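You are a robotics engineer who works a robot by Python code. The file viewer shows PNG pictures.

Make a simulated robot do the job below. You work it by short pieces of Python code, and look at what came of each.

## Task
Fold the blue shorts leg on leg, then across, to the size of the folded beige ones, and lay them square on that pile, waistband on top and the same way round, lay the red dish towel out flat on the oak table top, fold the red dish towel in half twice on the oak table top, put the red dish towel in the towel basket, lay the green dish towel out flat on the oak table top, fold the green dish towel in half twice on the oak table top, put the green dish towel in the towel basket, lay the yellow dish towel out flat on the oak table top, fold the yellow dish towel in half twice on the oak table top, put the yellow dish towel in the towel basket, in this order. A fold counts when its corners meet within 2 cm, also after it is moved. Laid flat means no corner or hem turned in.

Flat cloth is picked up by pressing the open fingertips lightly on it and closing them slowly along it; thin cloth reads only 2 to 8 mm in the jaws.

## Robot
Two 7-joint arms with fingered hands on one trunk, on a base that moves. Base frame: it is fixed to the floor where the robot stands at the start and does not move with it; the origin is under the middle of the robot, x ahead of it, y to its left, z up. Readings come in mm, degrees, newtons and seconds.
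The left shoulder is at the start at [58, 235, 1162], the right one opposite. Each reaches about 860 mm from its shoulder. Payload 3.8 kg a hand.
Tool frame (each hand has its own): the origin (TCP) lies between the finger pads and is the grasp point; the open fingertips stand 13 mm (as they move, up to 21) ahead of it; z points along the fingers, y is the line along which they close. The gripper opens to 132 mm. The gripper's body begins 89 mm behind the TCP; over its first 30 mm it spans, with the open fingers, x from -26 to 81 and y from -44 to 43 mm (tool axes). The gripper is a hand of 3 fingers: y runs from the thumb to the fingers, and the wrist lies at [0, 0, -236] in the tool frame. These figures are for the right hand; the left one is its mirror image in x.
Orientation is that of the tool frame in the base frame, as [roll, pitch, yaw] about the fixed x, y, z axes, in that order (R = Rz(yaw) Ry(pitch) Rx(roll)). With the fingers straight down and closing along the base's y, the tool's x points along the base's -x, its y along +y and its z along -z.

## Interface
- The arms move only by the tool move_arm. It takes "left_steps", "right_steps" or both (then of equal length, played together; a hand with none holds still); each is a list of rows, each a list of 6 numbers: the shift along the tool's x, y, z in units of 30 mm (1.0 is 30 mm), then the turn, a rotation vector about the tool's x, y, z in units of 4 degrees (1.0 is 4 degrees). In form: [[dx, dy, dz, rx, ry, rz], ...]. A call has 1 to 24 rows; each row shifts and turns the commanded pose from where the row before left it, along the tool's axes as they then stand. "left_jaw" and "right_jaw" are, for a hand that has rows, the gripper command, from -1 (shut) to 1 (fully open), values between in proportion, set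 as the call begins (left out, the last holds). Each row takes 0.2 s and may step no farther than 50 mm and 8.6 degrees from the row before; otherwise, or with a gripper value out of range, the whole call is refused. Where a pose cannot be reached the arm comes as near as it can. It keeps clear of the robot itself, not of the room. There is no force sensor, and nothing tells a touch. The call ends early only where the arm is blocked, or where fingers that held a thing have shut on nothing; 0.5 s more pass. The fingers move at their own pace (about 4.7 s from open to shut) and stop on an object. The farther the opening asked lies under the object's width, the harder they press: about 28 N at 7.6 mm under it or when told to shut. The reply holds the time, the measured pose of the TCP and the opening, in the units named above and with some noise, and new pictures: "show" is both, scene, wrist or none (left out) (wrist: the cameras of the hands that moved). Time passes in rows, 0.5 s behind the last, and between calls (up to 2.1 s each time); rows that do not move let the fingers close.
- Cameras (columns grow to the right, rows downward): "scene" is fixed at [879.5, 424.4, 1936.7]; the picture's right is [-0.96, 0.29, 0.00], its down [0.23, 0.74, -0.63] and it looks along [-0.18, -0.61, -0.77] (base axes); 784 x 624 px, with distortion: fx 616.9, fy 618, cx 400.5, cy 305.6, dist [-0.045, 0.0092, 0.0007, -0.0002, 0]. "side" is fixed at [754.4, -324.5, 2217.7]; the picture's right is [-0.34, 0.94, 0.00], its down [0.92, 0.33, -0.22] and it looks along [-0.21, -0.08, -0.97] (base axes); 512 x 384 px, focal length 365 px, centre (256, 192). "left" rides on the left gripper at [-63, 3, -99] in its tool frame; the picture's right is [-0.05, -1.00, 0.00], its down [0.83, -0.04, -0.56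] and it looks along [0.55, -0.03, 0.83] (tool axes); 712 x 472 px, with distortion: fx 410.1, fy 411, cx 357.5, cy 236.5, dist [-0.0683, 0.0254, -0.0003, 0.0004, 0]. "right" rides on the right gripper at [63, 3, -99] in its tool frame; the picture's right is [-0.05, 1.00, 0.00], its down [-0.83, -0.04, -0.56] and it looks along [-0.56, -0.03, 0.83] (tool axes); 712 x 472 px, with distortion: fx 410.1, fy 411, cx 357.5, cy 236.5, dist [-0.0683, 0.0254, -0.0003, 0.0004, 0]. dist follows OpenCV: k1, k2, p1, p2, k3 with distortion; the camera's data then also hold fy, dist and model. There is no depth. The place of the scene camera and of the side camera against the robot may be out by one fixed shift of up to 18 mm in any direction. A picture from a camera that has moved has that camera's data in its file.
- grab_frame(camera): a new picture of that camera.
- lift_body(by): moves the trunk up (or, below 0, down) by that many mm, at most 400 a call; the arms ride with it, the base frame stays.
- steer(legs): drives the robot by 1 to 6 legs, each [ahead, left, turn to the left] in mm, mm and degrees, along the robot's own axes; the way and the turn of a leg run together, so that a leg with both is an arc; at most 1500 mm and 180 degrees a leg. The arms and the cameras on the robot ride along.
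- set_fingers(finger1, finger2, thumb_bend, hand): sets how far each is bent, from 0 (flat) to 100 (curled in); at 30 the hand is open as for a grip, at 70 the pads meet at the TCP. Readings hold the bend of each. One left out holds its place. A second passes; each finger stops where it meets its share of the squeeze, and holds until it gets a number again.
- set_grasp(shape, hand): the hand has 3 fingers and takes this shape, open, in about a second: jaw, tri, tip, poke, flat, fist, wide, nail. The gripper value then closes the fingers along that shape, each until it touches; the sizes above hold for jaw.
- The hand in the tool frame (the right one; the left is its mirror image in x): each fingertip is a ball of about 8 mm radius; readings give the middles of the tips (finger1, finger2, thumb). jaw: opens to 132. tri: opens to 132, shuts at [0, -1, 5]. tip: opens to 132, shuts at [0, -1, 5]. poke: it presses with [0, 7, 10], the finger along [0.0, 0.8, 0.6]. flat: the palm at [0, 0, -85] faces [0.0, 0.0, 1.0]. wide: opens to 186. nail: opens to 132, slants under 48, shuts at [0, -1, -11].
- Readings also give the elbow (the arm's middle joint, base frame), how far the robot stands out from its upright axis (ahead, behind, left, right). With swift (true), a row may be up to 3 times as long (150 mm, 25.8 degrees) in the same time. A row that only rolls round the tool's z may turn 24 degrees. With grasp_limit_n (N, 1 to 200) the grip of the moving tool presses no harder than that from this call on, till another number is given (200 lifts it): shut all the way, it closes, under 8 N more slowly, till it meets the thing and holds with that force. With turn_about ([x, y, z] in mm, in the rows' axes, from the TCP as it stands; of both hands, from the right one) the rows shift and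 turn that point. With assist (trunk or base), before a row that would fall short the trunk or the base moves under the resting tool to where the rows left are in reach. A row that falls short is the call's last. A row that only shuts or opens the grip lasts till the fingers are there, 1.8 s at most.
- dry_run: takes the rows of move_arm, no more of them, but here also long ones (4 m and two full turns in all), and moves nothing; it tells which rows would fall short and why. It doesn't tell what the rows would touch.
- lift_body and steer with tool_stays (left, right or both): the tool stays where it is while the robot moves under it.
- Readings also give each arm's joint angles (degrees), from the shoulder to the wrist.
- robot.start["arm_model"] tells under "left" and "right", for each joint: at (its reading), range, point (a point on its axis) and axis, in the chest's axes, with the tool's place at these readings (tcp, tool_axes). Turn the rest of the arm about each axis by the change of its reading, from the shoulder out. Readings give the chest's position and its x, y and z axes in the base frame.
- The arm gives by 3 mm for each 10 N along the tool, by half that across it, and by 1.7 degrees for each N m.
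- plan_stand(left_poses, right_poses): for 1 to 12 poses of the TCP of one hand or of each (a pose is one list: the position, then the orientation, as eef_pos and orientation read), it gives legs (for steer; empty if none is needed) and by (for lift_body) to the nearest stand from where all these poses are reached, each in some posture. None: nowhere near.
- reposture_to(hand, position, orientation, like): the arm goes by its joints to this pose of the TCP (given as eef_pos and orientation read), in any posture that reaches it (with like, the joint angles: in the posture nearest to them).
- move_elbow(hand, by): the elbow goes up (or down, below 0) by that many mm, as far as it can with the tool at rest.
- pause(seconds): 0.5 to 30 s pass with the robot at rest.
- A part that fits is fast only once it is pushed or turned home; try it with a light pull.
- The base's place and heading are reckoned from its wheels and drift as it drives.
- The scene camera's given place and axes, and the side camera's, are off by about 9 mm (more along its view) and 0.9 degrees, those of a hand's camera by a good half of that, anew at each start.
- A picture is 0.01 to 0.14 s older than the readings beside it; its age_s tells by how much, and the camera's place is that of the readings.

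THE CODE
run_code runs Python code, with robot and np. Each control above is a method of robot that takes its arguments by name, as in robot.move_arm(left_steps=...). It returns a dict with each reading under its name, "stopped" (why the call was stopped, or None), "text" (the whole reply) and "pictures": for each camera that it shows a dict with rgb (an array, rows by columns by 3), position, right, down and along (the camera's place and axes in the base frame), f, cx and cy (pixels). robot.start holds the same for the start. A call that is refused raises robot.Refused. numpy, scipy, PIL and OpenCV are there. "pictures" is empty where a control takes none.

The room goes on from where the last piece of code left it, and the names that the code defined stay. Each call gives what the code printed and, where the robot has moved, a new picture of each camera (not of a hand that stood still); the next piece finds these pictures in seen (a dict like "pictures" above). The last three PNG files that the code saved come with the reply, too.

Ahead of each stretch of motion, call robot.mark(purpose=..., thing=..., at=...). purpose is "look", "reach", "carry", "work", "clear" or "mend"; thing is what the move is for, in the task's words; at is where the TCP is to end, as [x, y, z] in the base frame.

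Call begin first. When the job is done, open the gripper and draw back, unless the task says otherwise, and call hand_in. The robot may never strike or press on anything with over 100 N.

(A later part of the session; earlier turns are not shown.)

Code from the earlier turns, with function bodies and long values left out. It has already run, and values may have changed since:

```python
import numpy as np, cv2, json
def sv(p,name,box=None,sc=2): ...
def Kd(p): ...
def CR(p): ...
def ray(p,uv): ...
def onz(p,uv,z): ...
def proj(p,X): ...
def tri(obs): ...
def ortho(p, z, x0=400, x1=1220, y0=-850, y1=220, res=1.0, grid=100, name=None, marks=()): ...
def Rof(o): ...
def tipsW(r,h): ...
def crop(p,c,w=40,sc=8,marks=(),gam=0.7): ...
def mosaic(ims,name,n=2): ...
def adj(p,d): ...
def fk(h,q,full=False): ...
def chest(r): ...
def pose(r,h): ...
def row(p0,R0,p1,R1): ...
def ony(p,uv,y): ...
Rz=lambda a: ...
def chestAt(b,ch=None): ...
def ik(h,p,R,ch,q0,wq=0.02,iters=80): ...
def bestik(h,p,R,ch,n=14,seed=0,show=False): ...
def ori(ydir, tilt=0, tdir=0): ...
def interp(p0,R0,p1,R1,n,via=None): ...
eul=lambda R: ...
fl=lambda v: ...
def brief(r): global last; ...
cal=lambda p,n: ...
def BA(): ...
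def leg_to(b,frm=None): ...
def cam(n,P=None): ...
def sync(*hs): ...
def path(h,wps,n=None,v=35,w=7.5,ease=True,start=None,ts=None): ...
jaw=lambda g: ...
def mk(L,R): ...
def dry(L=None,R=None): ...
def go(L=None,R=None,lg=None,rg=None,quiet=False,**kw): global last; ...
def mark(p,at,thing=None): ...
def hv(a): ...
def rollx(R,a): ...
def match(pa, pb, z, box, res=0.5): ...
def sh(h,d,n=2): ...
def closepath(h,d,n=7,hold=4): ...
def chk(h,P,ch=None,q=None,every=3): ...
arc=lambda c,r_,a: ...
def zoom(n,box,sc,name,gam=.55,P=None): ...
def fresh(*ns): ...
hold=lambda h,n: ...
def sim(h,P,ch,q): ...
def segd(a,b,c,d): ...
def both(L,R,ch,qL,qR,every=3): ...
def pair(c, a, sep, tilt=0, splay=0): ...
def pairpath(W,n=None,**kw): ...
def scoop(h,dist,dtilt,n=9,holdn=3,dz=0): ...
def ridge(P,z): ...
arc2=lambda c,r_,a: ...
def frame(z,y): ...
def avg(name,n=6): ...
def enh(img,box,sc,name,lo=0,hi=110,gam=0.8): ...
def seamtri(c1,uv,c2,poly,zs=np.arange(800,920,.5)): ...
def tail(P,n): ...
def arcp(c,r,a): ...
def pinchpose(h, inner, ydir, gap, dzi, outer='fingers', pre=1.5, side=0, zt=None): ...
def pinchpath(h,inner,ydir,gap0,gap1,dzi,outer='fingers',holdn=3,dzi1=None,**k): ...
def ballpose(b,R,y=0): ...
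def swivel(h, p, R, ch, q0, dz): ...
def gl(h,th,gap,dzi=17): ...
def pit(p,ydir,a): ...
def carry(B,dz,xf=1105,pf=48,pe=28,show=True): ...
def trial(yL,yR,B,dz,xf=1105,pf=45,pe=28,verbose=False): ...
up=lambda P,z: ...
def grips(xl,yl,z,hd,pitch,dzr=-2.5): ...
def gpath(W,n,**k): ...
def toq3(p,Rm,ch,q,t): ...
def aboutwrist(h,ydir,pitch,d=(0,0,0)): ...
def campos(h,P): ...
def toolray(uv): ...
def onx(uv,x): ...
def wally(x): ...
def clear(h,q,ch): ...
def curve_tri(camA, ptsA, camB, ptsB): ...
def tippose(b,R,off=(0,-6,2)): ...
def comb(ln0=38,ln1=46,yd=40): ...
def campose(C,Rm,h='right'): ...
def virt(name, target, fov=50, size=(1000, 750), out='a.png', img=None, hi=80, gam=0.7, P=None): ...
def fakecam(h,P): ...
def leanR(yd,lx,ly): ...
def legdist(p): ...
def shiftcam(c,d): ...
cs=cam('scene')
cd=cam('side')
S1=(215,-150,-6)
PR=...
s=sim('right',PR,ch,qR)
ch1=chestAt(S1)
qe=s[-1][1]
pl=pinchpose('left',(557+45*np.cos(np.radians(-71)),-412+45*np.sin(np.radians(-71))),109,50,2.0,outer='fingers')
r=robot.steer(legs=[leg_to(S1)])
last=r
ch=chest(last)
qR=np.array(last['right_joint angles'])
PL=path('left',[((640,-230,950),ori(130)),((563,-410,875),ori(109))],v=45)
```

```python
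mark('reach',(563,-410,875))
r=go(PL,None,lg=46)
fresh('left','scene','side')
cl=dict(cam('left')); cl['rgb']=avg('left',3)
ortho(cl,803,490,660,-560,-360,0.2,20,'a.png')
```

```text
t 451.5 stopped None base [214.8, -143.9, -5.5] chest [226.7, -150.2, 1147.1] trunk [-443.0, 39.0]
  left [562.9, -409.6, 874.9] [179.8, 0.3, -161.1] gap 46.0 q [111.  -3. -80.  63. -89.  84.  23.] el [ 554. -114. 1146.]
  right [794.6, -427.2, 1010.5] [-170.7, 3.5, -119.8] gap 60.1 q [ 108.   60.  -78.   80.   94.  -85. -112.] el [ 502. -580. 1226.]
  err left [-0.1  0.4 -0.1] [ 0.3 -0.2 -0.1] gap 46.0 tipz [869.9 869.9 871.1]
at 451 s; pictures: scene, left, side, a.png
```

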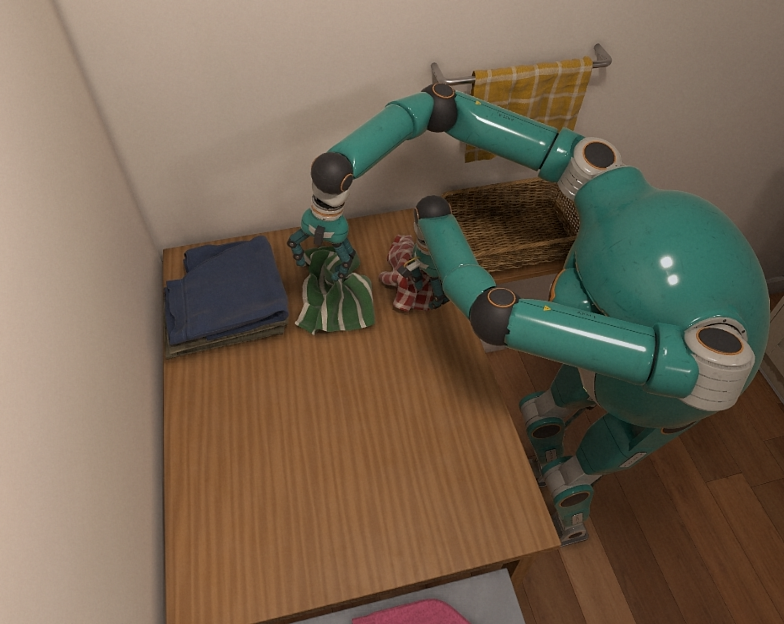

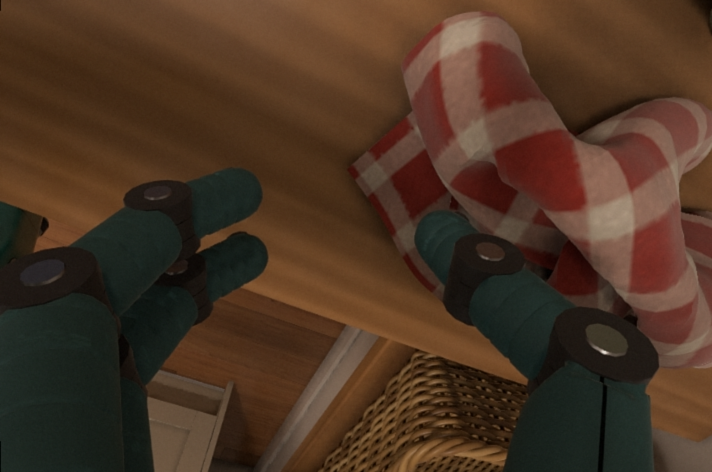

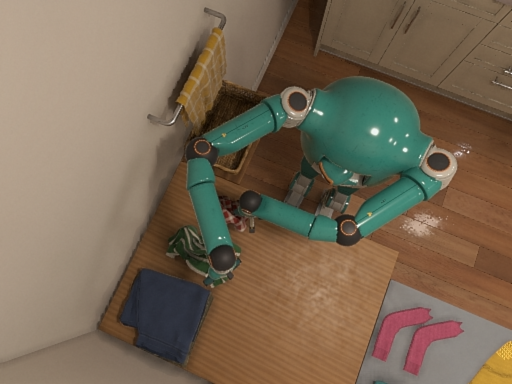

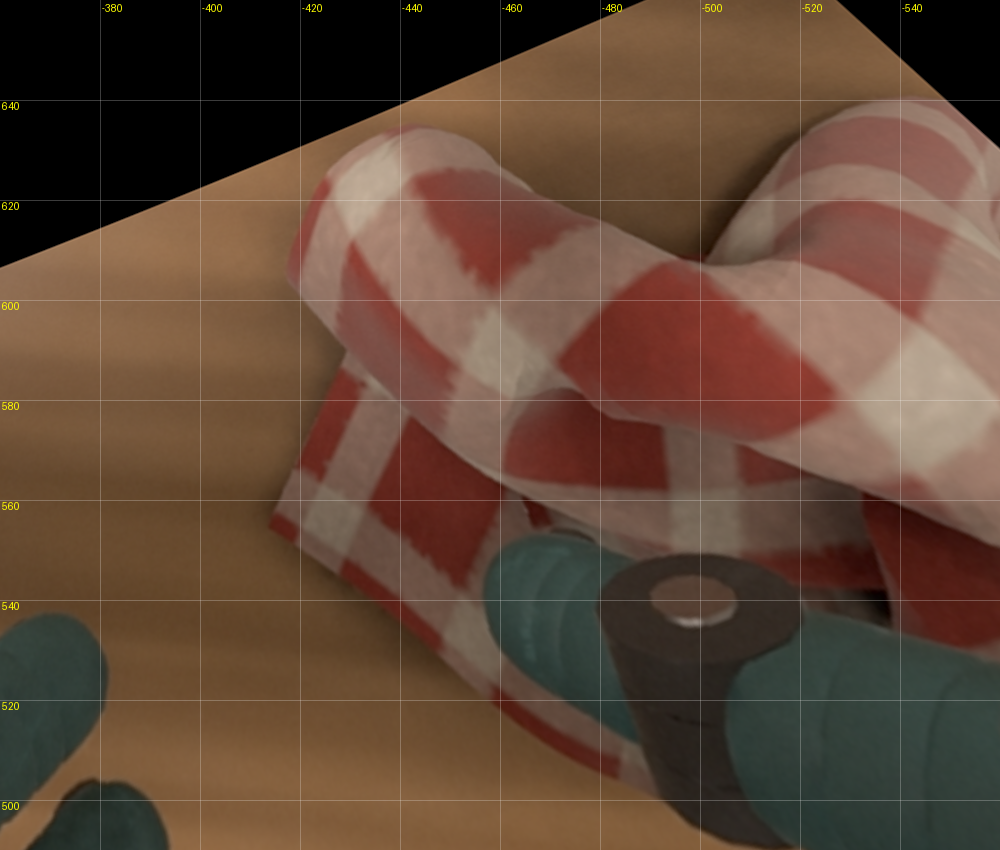

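```python
sh=(2,2,0)
print(tri([(shiftcam(cl,sh),(463,35)),(cs,(398.3,305))]))
print(tri([(shiftcam(cl,sh),(612,222)),(cs,(401.8,273.3))]))
print(tri([(shiftcam(cl,sh),(473,143)),(cs,(406.5,292.5))]))
print(tri([(shiftcam(cl,sh),(402,68)),(cs,(408,310.8))]))
print(tri([(shiftcam(cl,sh),(350,168)),(cs,(428.5,310.3))]))
enh(cl['rgb'],(330,0,712,380),2.6,'a.png',5,170,0.8)
```

```text
(array([ 625.9, -425.5,  829.8]), [0.5236600870569599, 0.5236600870571326])
(array([ 610.6, -449.2,  907.6]), [0.16180765997281576, 0.16180765997268542])
(array([ 601.4, -438.5,  851.3]), [0.7626429246473283, 0.7626429246472781])
(array([ 606.4, -414. ,  815.4]), [1.0195152142235586, 1.0195152142235062])
(array([ 555.8, -413.4,  799.9]), [0.6459213877576928, 0.6459213877577739])
at 451 s; pictures: a.png
```

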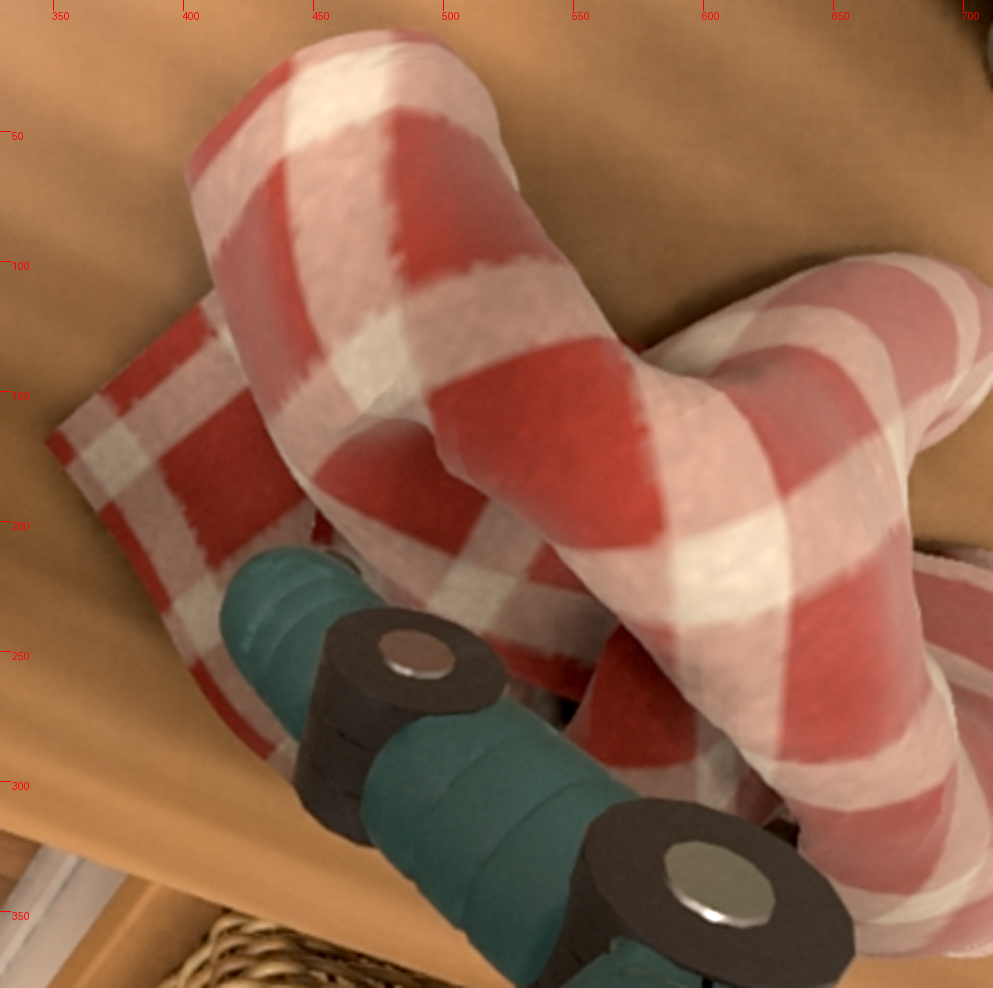

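```python
for ul,us,ud in (((463,35),(398.3,305),(241.5,229.5)),((473,143),(406.5,292.5),(240.5,221.5)),((612,222),(401.8,273.3),(230.7,217.3)),((350,168),(428.5,310.3),(250.5,215.5))):
    print(tri([(cs,us),(cd,ud)]), tri([(shiftcam(cl,sh),ul),(cd,ud)]))
```

```text
(array([ 624.9, -425.6,  829.3]), [0.3581276719128118, 0.3581276719128227]) (array([ 625.7, -424.9,  834. ]), [0.7652152301935378, 0.7652152301934236])
(array([ 601.1, -438.1,  851.6]), [1.1359284364001163, 1.135928436400041]) (array([ 600.5, -438. ,  852.4]), [0.40982503163192774, 0.40982503163191986])
(array([ 601.8, -475.2,  877.4]), [0.8892834842675865, 0.8892834842676661]) (array([ 601.7, -474.9,  879.3]), [0.6334887188930807, 0.6334887188930122])
(array([ 556.8, -413.8,  800.1]), [1.5681205775724856, 1.5681205775726106]) (array([ 558.9, -413.1,  805.3]), [0.6448488027249588, 0.6448488027249151])
at 451 s; pictures: none, as the robot has not moved
```

```python
PL=path('left',[((583,-418,884),ori(130)),((605,-433,872),ori(150)),((606,-435,831),ori(152))],n=8)
mark('reach',(606,-435,831))
r=go(PL,None,lg=56)
fresh('left','scene')
enh(avg('left',2),(100,0,612,380),2,'a.png',5,150,0.8)
```

```text
t 453.5 stopped None base [214.8, -144.0, -5.5] chest [226.7, -150.2, 1147.1] trunk [-443.0, 39.0]
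  left [605.9, -434.2, 830.7] [180.0, 0.0, -118.2] gap 55.8 q [109. -14. -82.  36. -89.  80.  50.] el [ 515. -154. 1116.]
  right [794.6, -427.2, 1010.6] [-170.7, 3.5, -119.8] gap 60.1 q [ 108.   60.  -78.   80.   94.  -85. -112.] el [ 501. -580. 1226.]
  err left [-0.1  0.8 -0.3] [ 0.   0.  -0.2] gap 55.8 tipz [825.7 825.4 827.4]
at 453 s; pictures: scene, left, side, a.png
```

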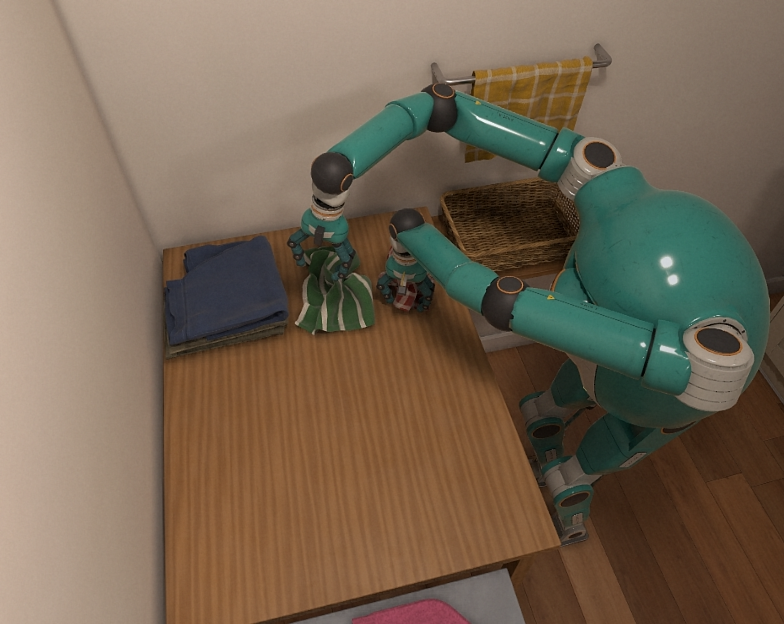

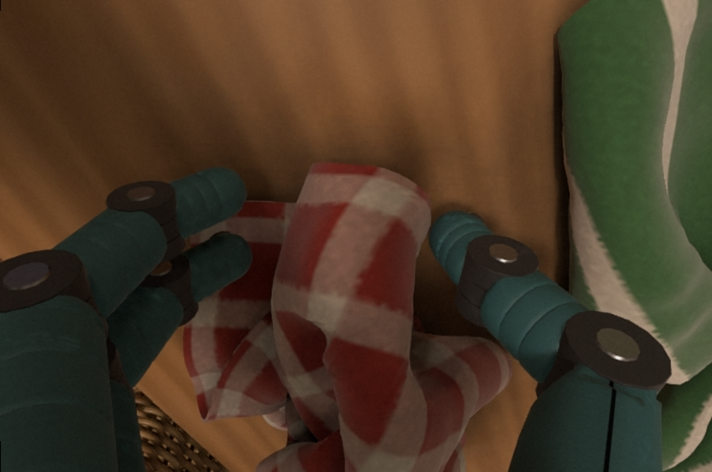

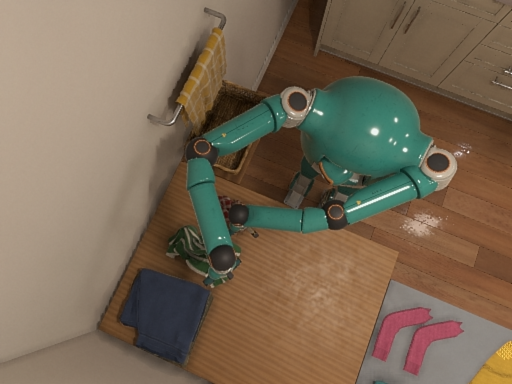

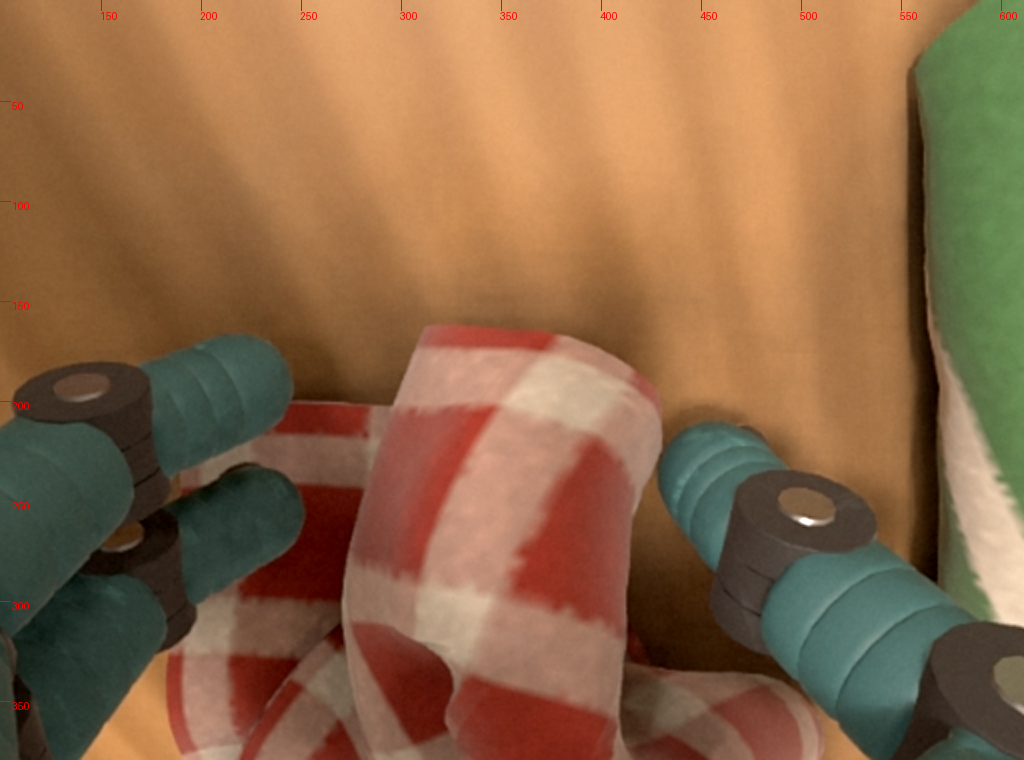

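```python
PL=tail(path('left',[((604,-439,824),ori(152))],n=2),8)
r=go(PL,None,lg=0)
print(r['left_fingertips'])
fresh('left')
enh(avg('left',2),(100,0,612,380),2,'a.png',5,150,0.8)
ch=chest(last); qL=np.array(last['left_joint angles'])
PL=path('left',[((612,-415,900),ori(152)),((650,-270,1060),ori(165,18,0)),((730,-40,1240),ori(180,45,0))],v=42)
print(len(PL)); chk('left',PL); print(np.round(PL[-1][1],2)); dry(PL,None)
```

```text
t 455.9 stopped None base [214.8, -144.0, -5.5] chest [226.7, -150.3, 1147.0] trunk [-443.0, 39.0]
  left [604.2, -438.7, 824.2] [180.0, 0.0, -118.3] gap 0.0 q [109. -16. -82.  33. -89.  80.  48.] el [ 507. -161. 1112.]
  right [794.6, -427.4, 1010.3] [-170.7, 3.5, -119.8] gap 60.1 q [ 108.   60.  -78.   80.   94.  -85. -112.] el [ 501. -580. 1226.]
  err left [0.2 0.3 0.2] [ 0.   0.  -0.3] gap 0.0 tipz [817.1 817.3 818.2]
[[-11.3, 7.3, 7.1], [12.2, 8.3, 6.9], [-0.3, -8.7, 6.0]]
16
   left 2 0 [ 615. -406.  917.] [115.  -2. -77.  55. -87.  86.  59.] el [ 556. -112. 1169.]
   left 5 0 [ 634. -328. 1007.] [121.  18. -75.  83. -89.  91.  77.] el [ 592.  -27. 1234.]
   left 8 0 [ 659. -240. 1087.] [125.  35. -73. 100. -90.  95.  85.] el [ 593.   59. 1286.]
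   left 11 0 [ 689. -151. 1162.] [128.  51. -70. 111. -92.  97.  86.] el [ 571.  148. 1317.]
   left 14 0 [ 724.  -56. 1230.] [129.  68. -67. 116. -96.  97.  80.] el [ 531.  231. 1324.]
   left 15 0 [ 730.  -40. 1240.] [129.  70. -66. 116. -97.  97.  78.] el [ 523.  244. 1323.]
[[-0.  -0.7  0.7]
 [-1.   0.  -0. ]
 [-0.  -0.7 -0.7]]
every row is in reach
at 457 s; pictures: scene, left, side, a.png
```

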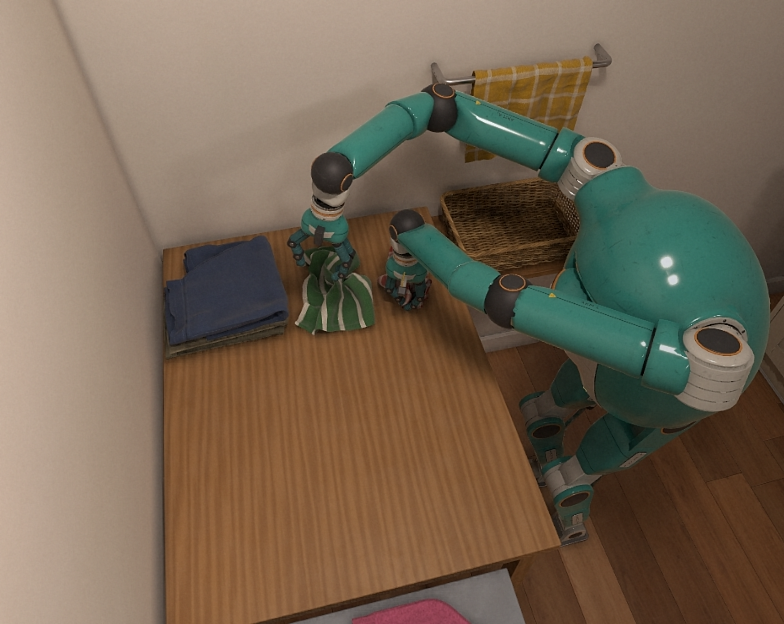

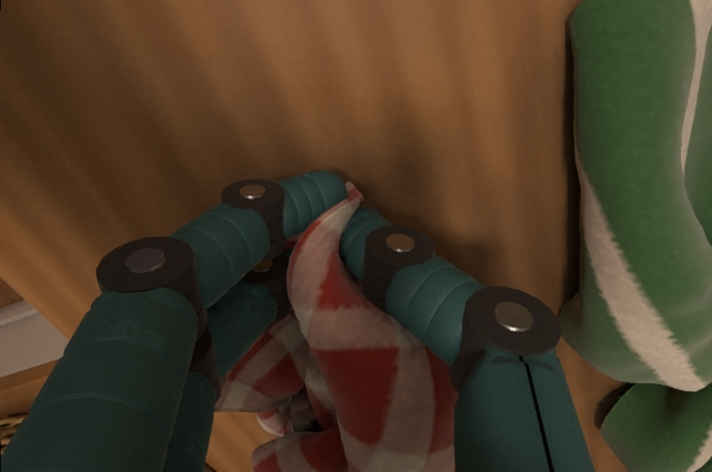

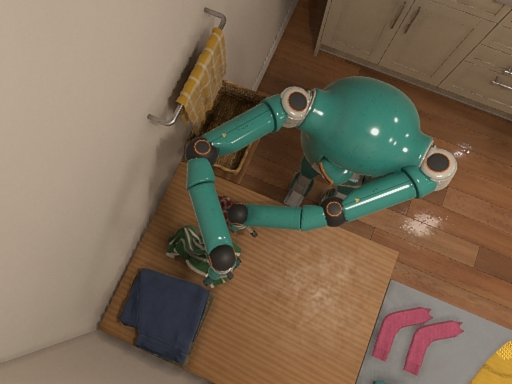

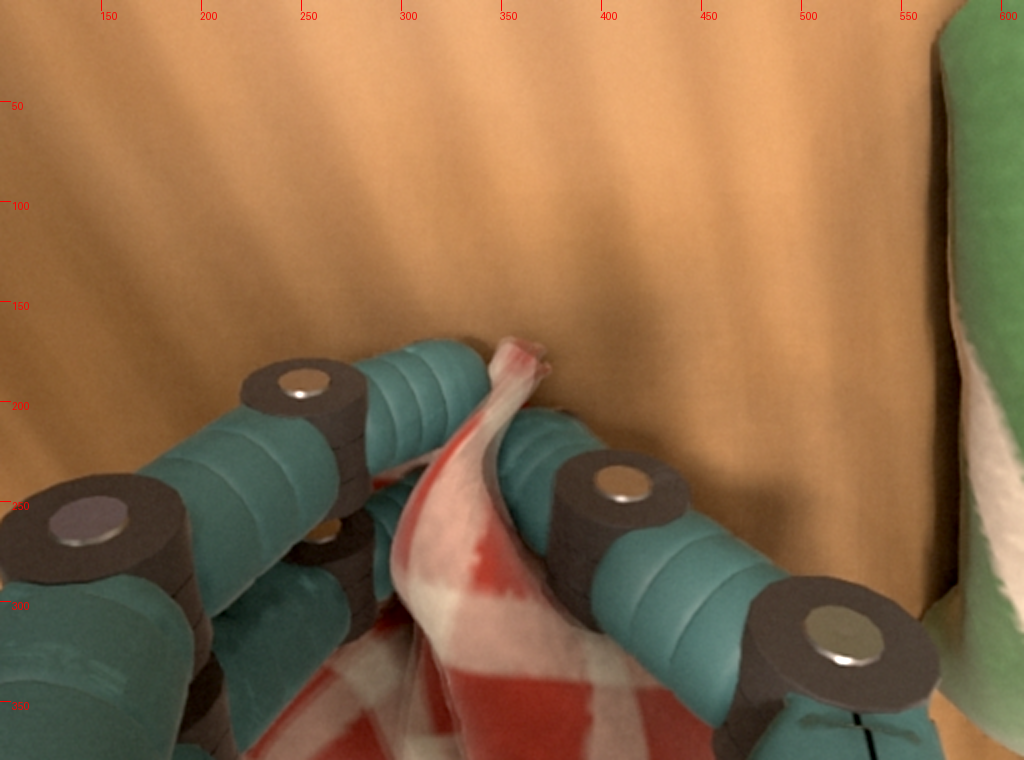

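```python
mark('carry',(730,-40,1240))
r=go(PL,None)
print(r['left_fingertips'])
fresh('left','scene','side','right')
zoom('scene',(280,180,560,480),3.2,'a.png')
```

```text
t 460.3 stopped None base [214.8, -144.0, -5.5] chest [226.3, -150.4, 1147.5] trunk [-443.0, 39.0]
  left [730.4, -40.3, 1239.9] [-135.1, 0.4, -89.8] gap 0.0 q [130.  70. -67. 116. -98.  97.  78.] el [ 522.  243. 1325.]
  right [794.7, -427.5, 1010.2] [-170.7, 3.5, -119.8] gap 60.1 q [ 108.   60.  -78.   80.   94.  -85. -112.] el [ 501. -580. 1226.]
  err left [ 0.4 -0.3 -0.1] [0.4 0.1 0.2] gap 0.0 tipz [1232.1 1232.7 1240.3]
[[-12.4, 5.2, 5.9], [11.7, 4.3, 5.7], [0.0, -4.9, 4.3]]
at 461 s; pictures: scene, left, side, a.png
```

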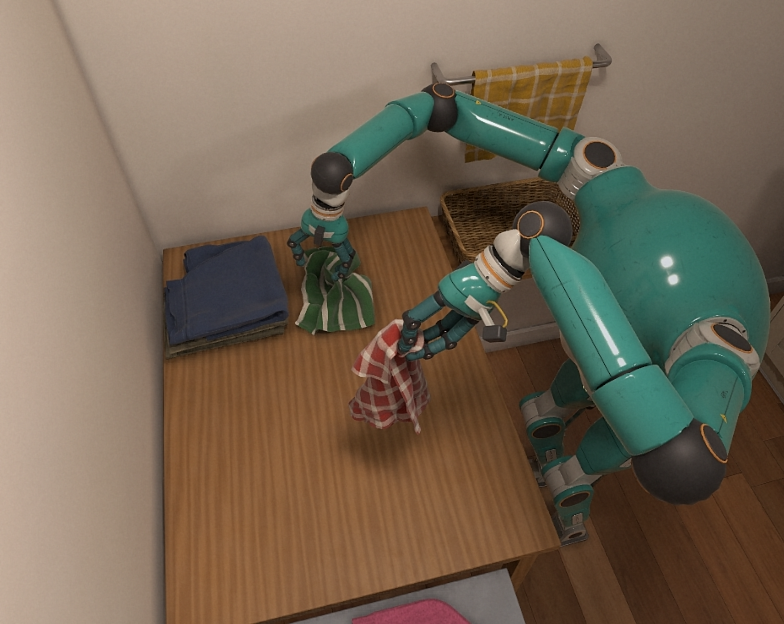

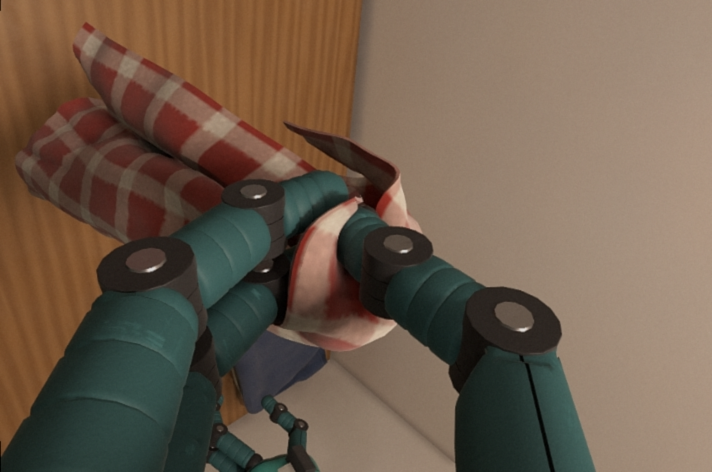

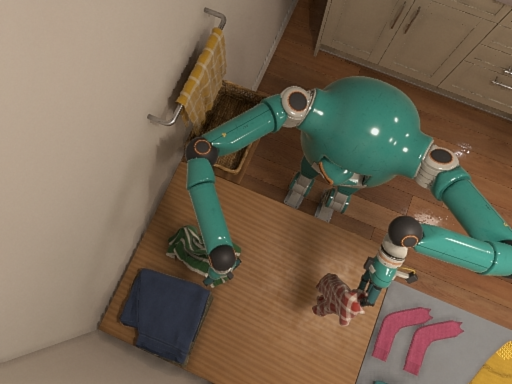

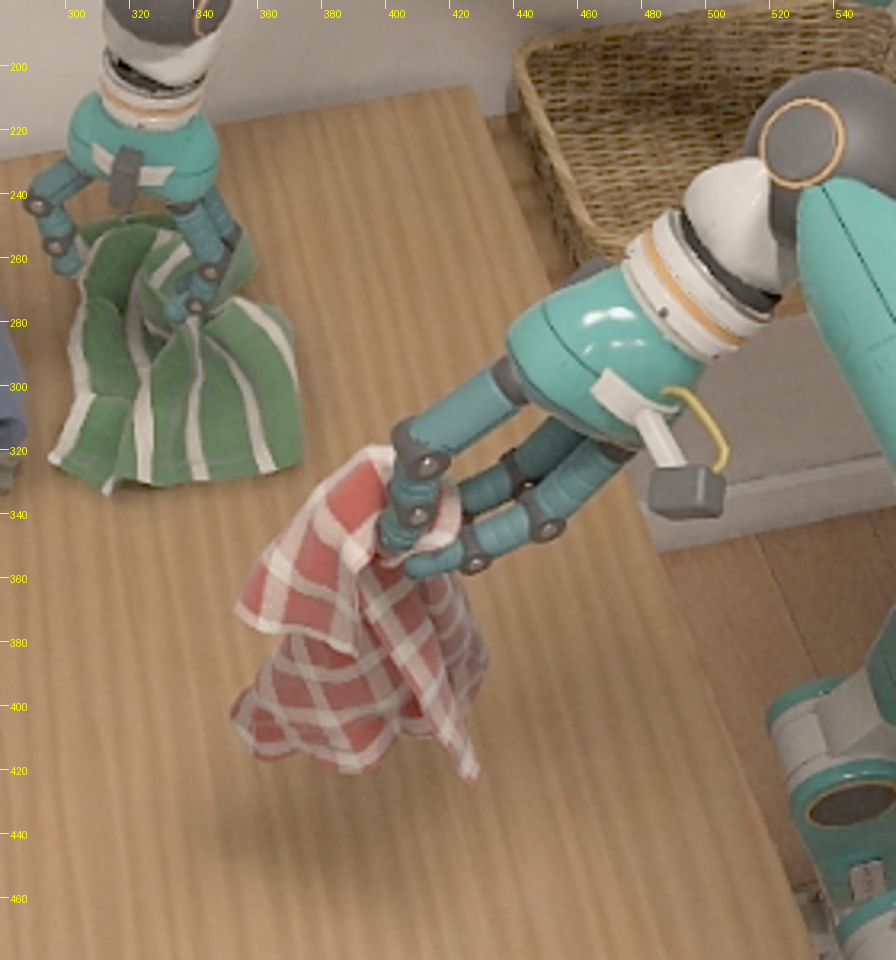

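```python
cs=dict(cam('scene')); cd=dict(cam('side')); cl=dict(cam('left')); cr=dict(cam('right'))
cs['rgb']=avg('scene',6); cd['rgb']=avg('side',6); cl['rgb']=avg('left',3); cr['rgb']=avg('right',3)
enh(cs['rgb'],(340,310,450,440),7.5,'a.png',10,200,0.8)
enh(cd['rgb'],(305,262,385,332),12,'b.png',10,220,0.8)
enh(cl['rgb'],(0,0,460,380),2.4,'c.png',5,200,0.8)
```

```text
at 465 s; pictures: a.png, b.png, c.png
```

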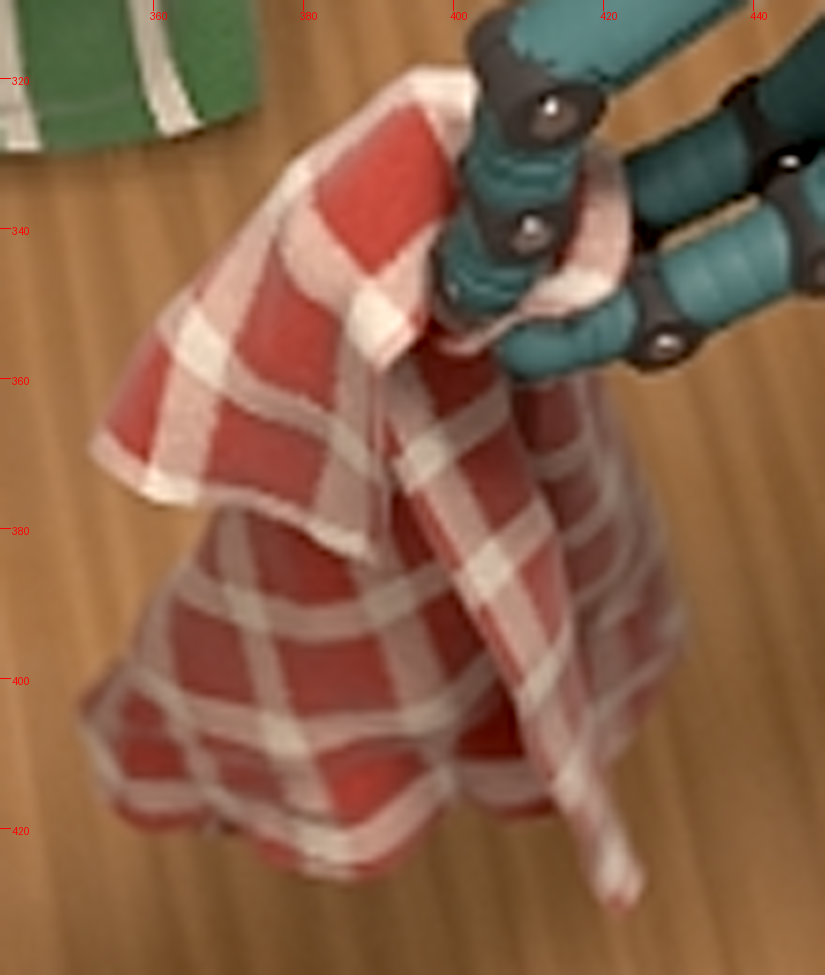

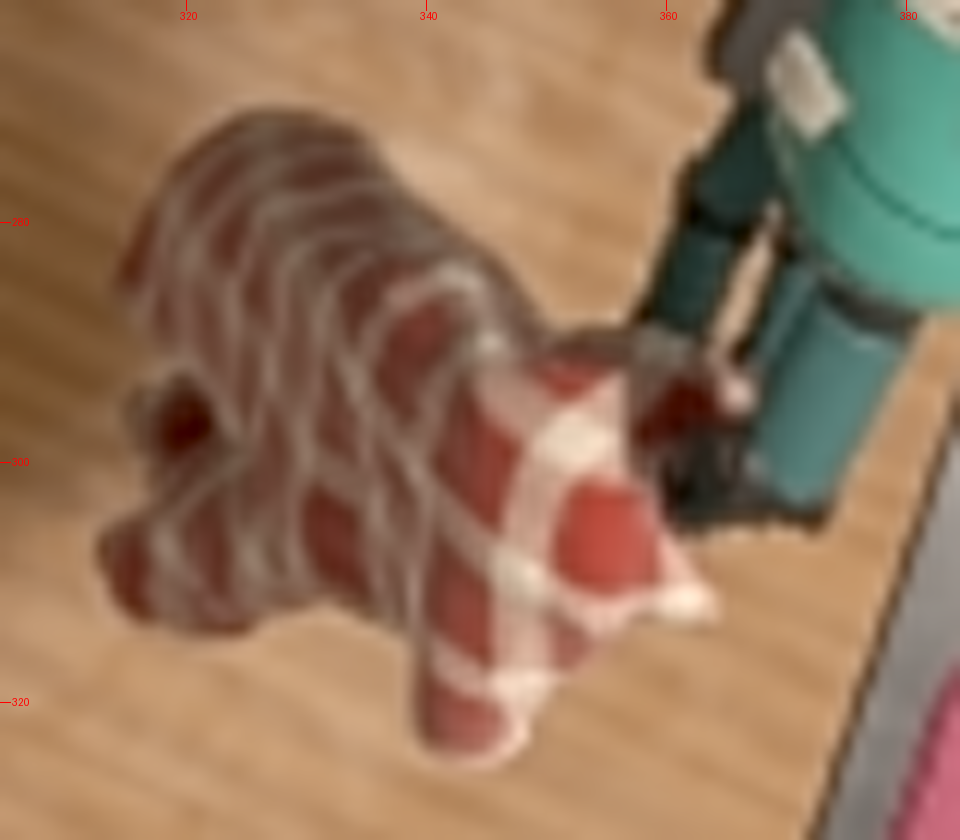

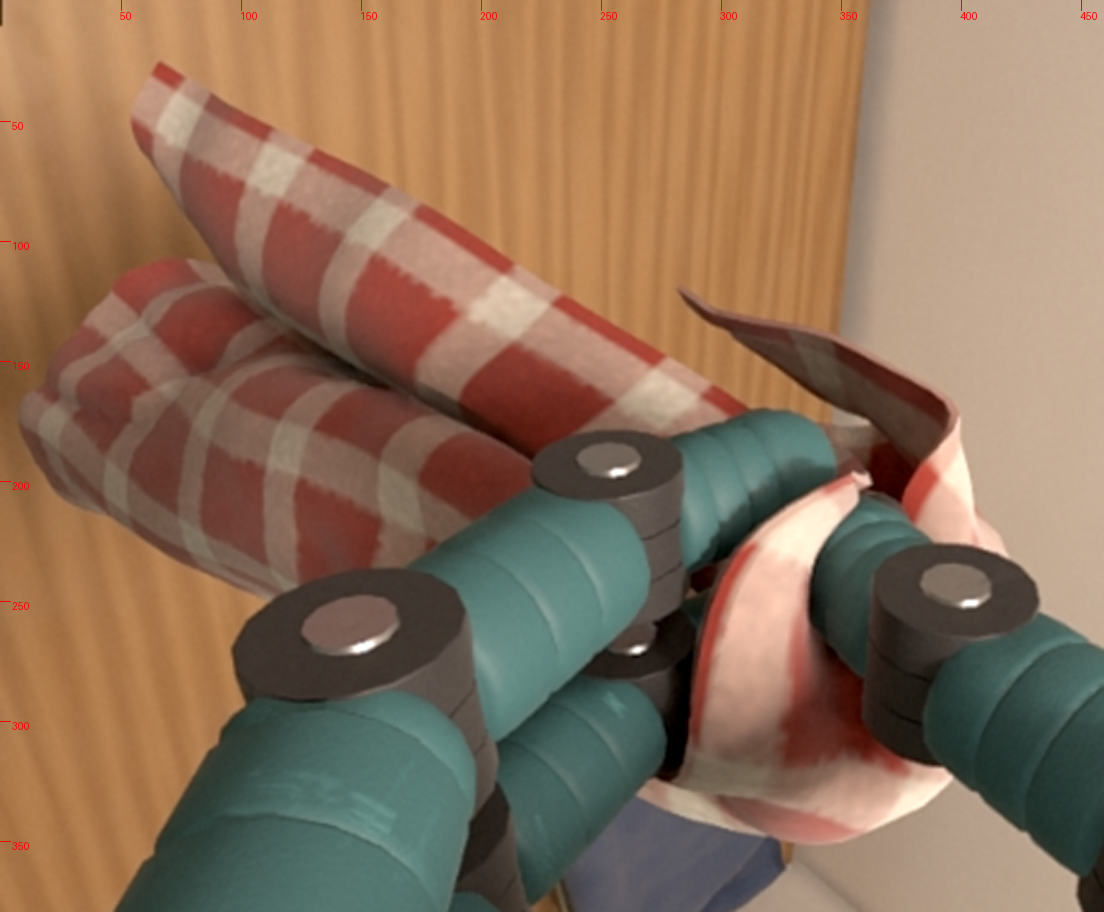

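```python
fresh('left','scene','side')
cl2=cam('left'); cs2=cam('scene')
print(np.abs(cl2['rgb'].astype(float)-cl['rgb']).mean())
enh(cl2['rgb'],(0,0,460,300),2.4,'c.png',5,200,0.8)
enh(cs2['rgb'],(340,310,450,440),7.5,'a.png',10,200,0.8)
sh=(2,2,0)
for nm,ul,us in (('A',(66,26),(422,430.5)),('a1',(74,50),(421.5,425)),('a2',(113,72),(415.5,413)),('a3',(157,96),(411,401)),('a4',(213,128),(404.5,385.5)),('a5',(275,167),(396,370.5)),('B',(283,120),(389,384.5))):
    print(nm,tri([(shiftcam(cl,sh),ul),(cs,us)]))
print('b3',tri([(cd,(361.5,311.5)),(cs,(389.5,353))]))
print('c2',tri([(cd,(347.5,319)),(cs,(366.5,356))]))
print('c1',tri([(cd,(347,323)),(cs,(362.5,374.5))]))
print('top',tri([(cd,(352,298)),(cs,(399,321))]))
print('thumb',proj(cs,tipsW(last,'left')[2]),proj(cd,tipsW(last,'left')[2]))
```

```text
5.869120835209022
A (array([ 715.7,    3.7, 1060.4]), [1.2106355845164176, 1.2106355845163856])
a1 (array([ 714.8,   -5.7, 1062.6]), [2.6343332511826643, 2.6343332511825635])
a2 (array([ 722.6,  -12.5, 1092.1]), [1.9762820109963493, 1.9762820109964925])
a3 (array([ 729.1,  -17.5, 1124. ]), [2.5020571157839133, 2.5020571157838662])
a4 (array([ 736.8,  -24.7, 1159. ]), [1.7817540137032755, 1.7817540137033532])
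a5 (array([ 746.4,  -34.6, 1187.8]), [1.5439475003242946, 1.5439475003241812])
B (array([ 760.3,  -22.4, 1175.1]), [1.2245751009257726, 1.2245751009256705])
b3 (array([ 755.9,  -33.3, 1234.2]), [0.3771218179736592, 0.3771218179737165])
c2 (array([ 784.8,  -54.6, 1208.7]), [1.7346376829828563, 1.7346376829828576])
c1 (array([ 795. ,  -45.1, 1179.7]), [2.487173485049994, 2.4871734850497322])
top (array([ 732.4,  -69.9, 1250.9]), [0.9335273437041126, 0.9335273437044487])
thumb [401.3 343.2] [361.7 303.3]
at 465 s; pictures: c.png, a.png
```

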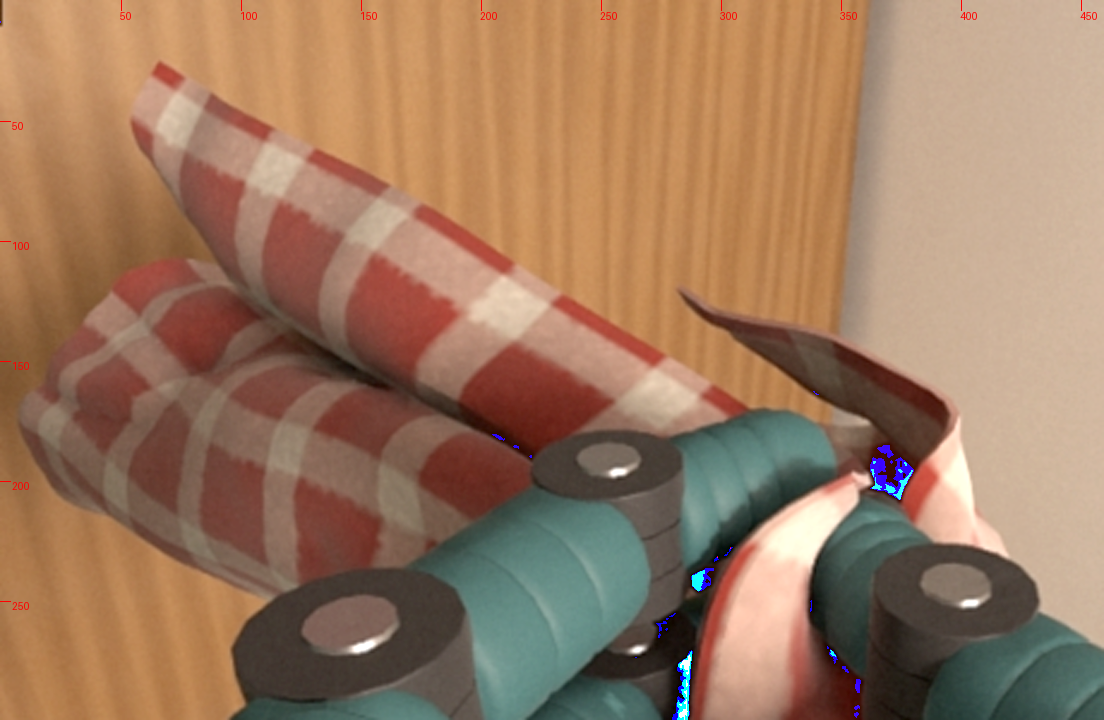

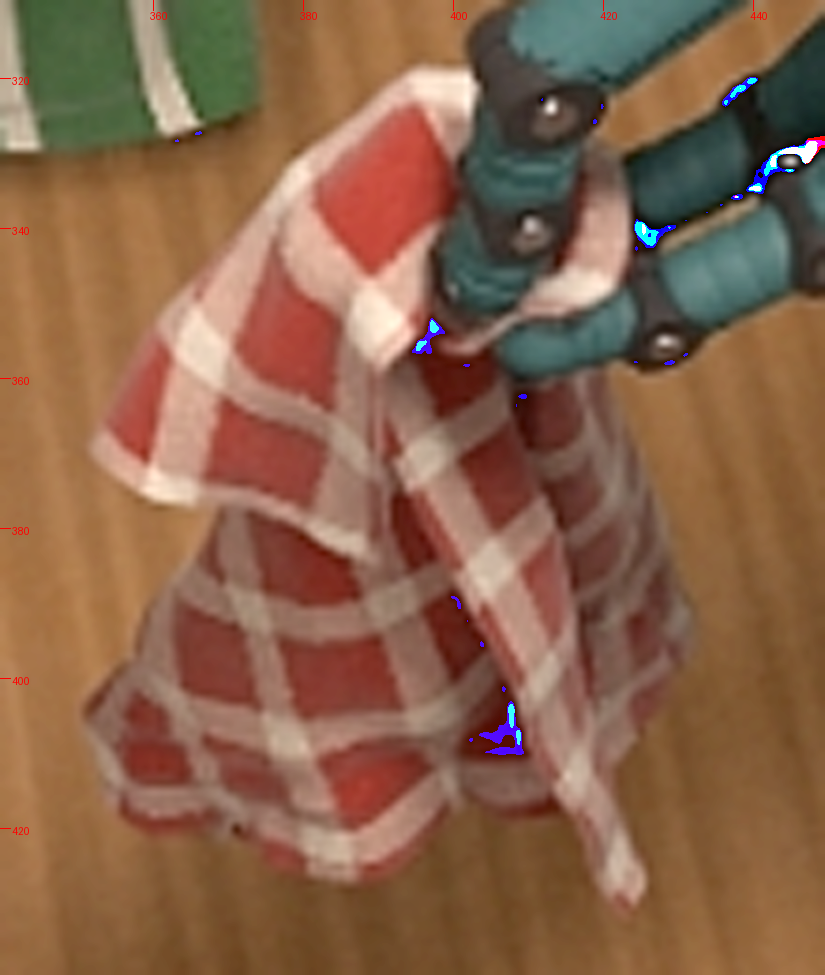

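```python
def aim(az,el,h='right',below=True,roll=0):
    a,e=np.radians([az,el]); z=np.array([np.cos(a)*np.cos(e),np.sin(a)*np.cos(e),np.sin(e)])
    dn=np.array([np.cos(a)*np.sin(e),np.sin(a)*np.sin(e),-np.cos(e)])   # 'down' side of tool
    c=dn if below else -dn
    x=c if h=='right' else -c
    R=np.c_[x,np.cross(z,x),z]
    return R@Rz(roll)
print(np.round(Rz(30),2))
ch=chest(last); qL=np.array(last['left_joint angles']); qR=np.array(last['right_joint angles'])
PL=path('left',[((740,-35,1270),ori(120,48,0)),((750,-28,1305),ori(60,52,0)),((760,-20,1335),ori(0,55,0))],n=24,ease=False)
chk('left',PL,every=6)
PR=path('right',[((780,-340,1050),aim(70,-45)),((750,-240,1090),aim(70,20))],n=24)
chk('right',PR,every=4)
s=sim('right',PR,ch,qR); print([np.round(clear('right',a[1],ch)) for a in s][::3])
for el in (30,45):
    R=aim(70,el); e=ik('right',np.array([790,-70,1160.]),R,ch,s[-1][1]); print(el,e)
```

```text
[[ 0.9 -0.5  0. ]
 [ 0.5  0.9  0. ]
 [ 0.   0.   1. ]]
   left 5 0 [ 738.  -36. 1262.] [132.  71. -68. 114. -98.  96.  31.] el [ 516.  244. 1333.]
   left 11 0 [ 745.  -32. 1288.] [135.  71. -70. 111. -99.  95. -16.] el [ 509.  244. 1342.]
   left 17 0 [ 752.  -26. 1313.] [ 138.   72.  -72.  109. -100.   94.  -64.] el [ 501.  245. 1350.]
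   left 23 0 [ 760.  -20. 1335.] [ 141.   73.  -73.  107. -101.   92. -111.] el [ 494.  247. 1357.]
   right 3 0 [ 790. -392. 1027.] [ 103.   65.  -71.   84.  103.  -77. -117.] el [ 483. -605. 1215.]
   right 7 0 [ 783. -356. 1043.] [  95.   68.  -63.   86.  115.  -66. -126.] el [ 466. -627. 1191.]
   right 11 0 [ 776. -322. 1057.] [  84.   70.  -54.   91.  127.  -54. -136.] el [ 448. -645. 1155.]
   right 15 0 [ 768. -291. 1070.] [  70.   67.  -44.   96.  137.  -42. -149.] el [ 431. -652. 1100.]
   right 19 0 [ 759. -263. 1082.] [  55.   55.  -30.   97.  144.  -37. -163.] el [ 421. -627. 1013.]
   right 23 0 [ 750. -240. 1090.] [  46.   35.  -16.   96.  139.  -41. -170.] el [ 409. -556.  922.]
[array([ 88, 148, 326]), array([ 60, 125, 298]), array([ 38, 107, 272]), array([ 27,  94, 251]), array([ 27,  80, 241]), array([ 58,  76, 242]), array([120,  89, 255]), array([196, 133, 280])]
30 (array([  60.1,    6. ,  -15.3,   82.1,  122.7,  -35.2, -171.5]), 0.17515304398871157, array([ 476.1, -388. ,  922.9]))
45 (array([  59.9,  -22.5,   19.7,   76.4,   99. ,  -61.5, -171.5]), 22.750761649916612, array([ 435.6, -252.5,  928.2]))
at 465 s; pictures: none, as the robot has not moved
```

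```python
def tryR(W,n=24,h='right',q=None,c=None,start=None,show=True):
    c=c or ch
    P=path(h,W,n=n,start=start); s=sim(h,P,c,qR if q is None else q)
    cl_=np.array([clear(h,a[1],c) for a in s]).min(0) if h=='right' else None
    qs=np.array([a[1] for a in s])
    if show: print('  err',round(max(a[0] for a in s),1),'clear',cl_,'q',np.round(s[-1][1]),'qmin',np.round(qs.min(0)),'qmax',np.round(qs.max(0)),'el',np.round(s[-1][2]))
    return P,s
for az in (20,40,60):
  for el in (20,35):
    Rg=aim(az,el); A=np.array([830,-60,1180.]); pv=A-130*Rg[:,2]
    print(az,el,'below'); P,s=tryR([((790,-300,1050),aim(az,-45)),(pv,Rg),(A,Rg)],n=36)
    Rg=aim(az,el,below=False)
    print(az,el,'top'); P,s=tryR([((790,-330,1050),aim(az,-65,roll=90)),(pv,Rg),(A,Rg)],n=36)
    P,s=tryR([((790,-330,1050),aim(az,-65,roll=-90)),(pv,Rg),(A,Rg)],n=36)
```

```text
20 20 below
  err 0.2 clear [ 47 114 330] q [ 96.  26. -74.  97. -31. -67.  11.] qmin [  88.   26.  -80.   81.  -38.  -85. -110.] qmax [108.  68. -69. 132.  94. -58.  11.] el [ 566. -430. 1111.]
20 20 top
  err 0.2 clear [ 20  90 318] q [ 70.   8. -41.  96. -40. -46. 156.] qmin [  54.    8.  -78.   79.  -45.  -85. -109.] qmax [112.  72. -41. 132.  99. -37. 156.] el [ 508. -377.  962.]
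  err 0.2 clear [ 88 147 334] q [ 131.   23. -117.   97.   -9.  -81. -130.] qmin [ 108.   23. -118.   81.  -12. -106. -145.] qmax [ 132.   62.  -74.  129.   94.  -73. -113.] el [ 548. -359. 1284.]
20 35 below
  err 0.2 clear [ 49 115 330] q [ 89.  21. -73.  86. -56. -65.  22.] qmin [  77.   21.  -80.   81.  -65.  -84. -110.] qmax [108.  68. -70. 129.  94. -58.  22.] el [ 557. -411. 1064.]
20 35 top
  err 1.5 clear [ 15  84 320] q [ 53. -22. -11.  85.  41.   5.  35.] qmin [  24.  -22.  -78.   79.  -45.  -85. -108.] qmax [112.  73. -11. 125.  99.   7. 119.] el [ 408. -245.  911.]
  err 0.2 clear [ 88 147 335] q [ 130.   13. -127.   86.  -15.  -94. -120.] qmin [ 108.   13. -127.   81.  -27. -114. -144.] qmax [ 130.   62.  -74.  125.   94.  -72. -114.] el [ 549. -312. 1257.]
40 20 below
  err 0.2 clear [ 20  88 327] q [ 70.  18. -38.  96. -20. -22. -26.] qmin [  53.   18.  -78.   81.  -21.  -84. -111.] qmax [108.  71. -38. 127.  96. -22. -26.] el [ 514. -432.  974.]
40 20 top
  err 0.2 clear [  9  75 301] q [ 98.  36. -78.  97. 138.  44.  33.] qmin [  87.   36.  -85.   78.   95.  -85. -109.] qmax [110.  74. -65. 123. 138.  54.  38.] el [ 558. -482. 1135.]
  err 0.7 clear [ 53 117 332] q [  90.   34.  -68.   97.  -41.  -38. -156.] qmin [  79.   34.  -78.   81.  -46.  -85. -172.] qmax [ 108.   64.  -61.  133.   96.  -38. -114.] el [ 552. -482. 1095.]
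40 35 below
  err 0.2 clear [ 20  87 329] q [ 59.  -4. -19.  85. -32.   5. -41.] qmin [  38.   -4.  -78.   81.  -33.  -84. -110.] qmax [108.  71. -19. 123.  96.   7. -31.] el [ 459. -335.  913.]
40 35 top
  err 0.2 clear [ 19  80 292] q [ 58.  -6. -16.  85. 124.  -7. -20.] qmin [  36.   -6.  -78.   78.   95.  -85. -109.] qmax [110.  71. -16. 111. 133.  -2.   9.] el [ 452. -322.  911.]
  err 0.2 clear [ 53 120 332] q [  95.   30.  -82.   86.  -66.  -55. -129.] qmin [  83.   30.  -87.   81.  -73.  -85. -171.] qmax [ 108.   66.  -69.  131.   96.  -55. -114.] el [ 562. -451. 1107.]
60 20 below
  err 0.2 clear [ 31  86 302] q [  72.   21.  -33.   85.  114.  -11. -150.] qmin [  54.   21.  -78.   81.   95.  -84. -150.] qmax [ 108.   68.  -27.  108.  117.  -10. -110.] el [ 520. -447.  989.]
60 20 top
  err 0.2 clear [ 55 105 269] q [ 76.  27. -42.  85. 158.  -6.  -7.] qmin [  59.   27.  -78.   74.   95.  -86. -109.] qmax [108.  63. -36. 104. 159.  -5.  -6.] el [ 530. -468. 1016.]
  err 64.0 clear [ 12  83 329] q [  71.   20.  -33.   85.  -68.   12. -149.] qmin [  54.   20. -146.   81.  -68.  -85. -172.] qmax [ 155.   76.  -27.  121.   99.   15. -115.] el [ 520. -445.  987.]
60 35 below
  err 5.9 clear [ 32  88 301] q [  64.  -20.   15.   77.   90.  -48. -172.] qmin [  44.  -21.  -78.   77.   90.  -84. -172.] qmax [ 108.   68.   19.  105.  122.  -18. -109.] el [ 453. -259.  940.]
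60 35 top
  err 0.2 clear [ 67 121 265] q [ 67.  10. -26.  75. 161. -22. -28.] qmin [  50.   10.  -78.   74.   95.  -86. -109.] qmax [109.  62. -25.  90. 161. -22. -21.] el [ 502. -394.  953.]
  err 60.7 clear [ 11  81 329] q [  64.  -20.   15.   77.  -90.   48. -172.] qmin [  43.  -21. -146.   77.  -90.  -85. -172.] qmax [ 153.   75.   18.  122.   99.   61. -115.] el [ 453. -259.  940.]
at 465 s; pictures: none, as the robot has not moved
```

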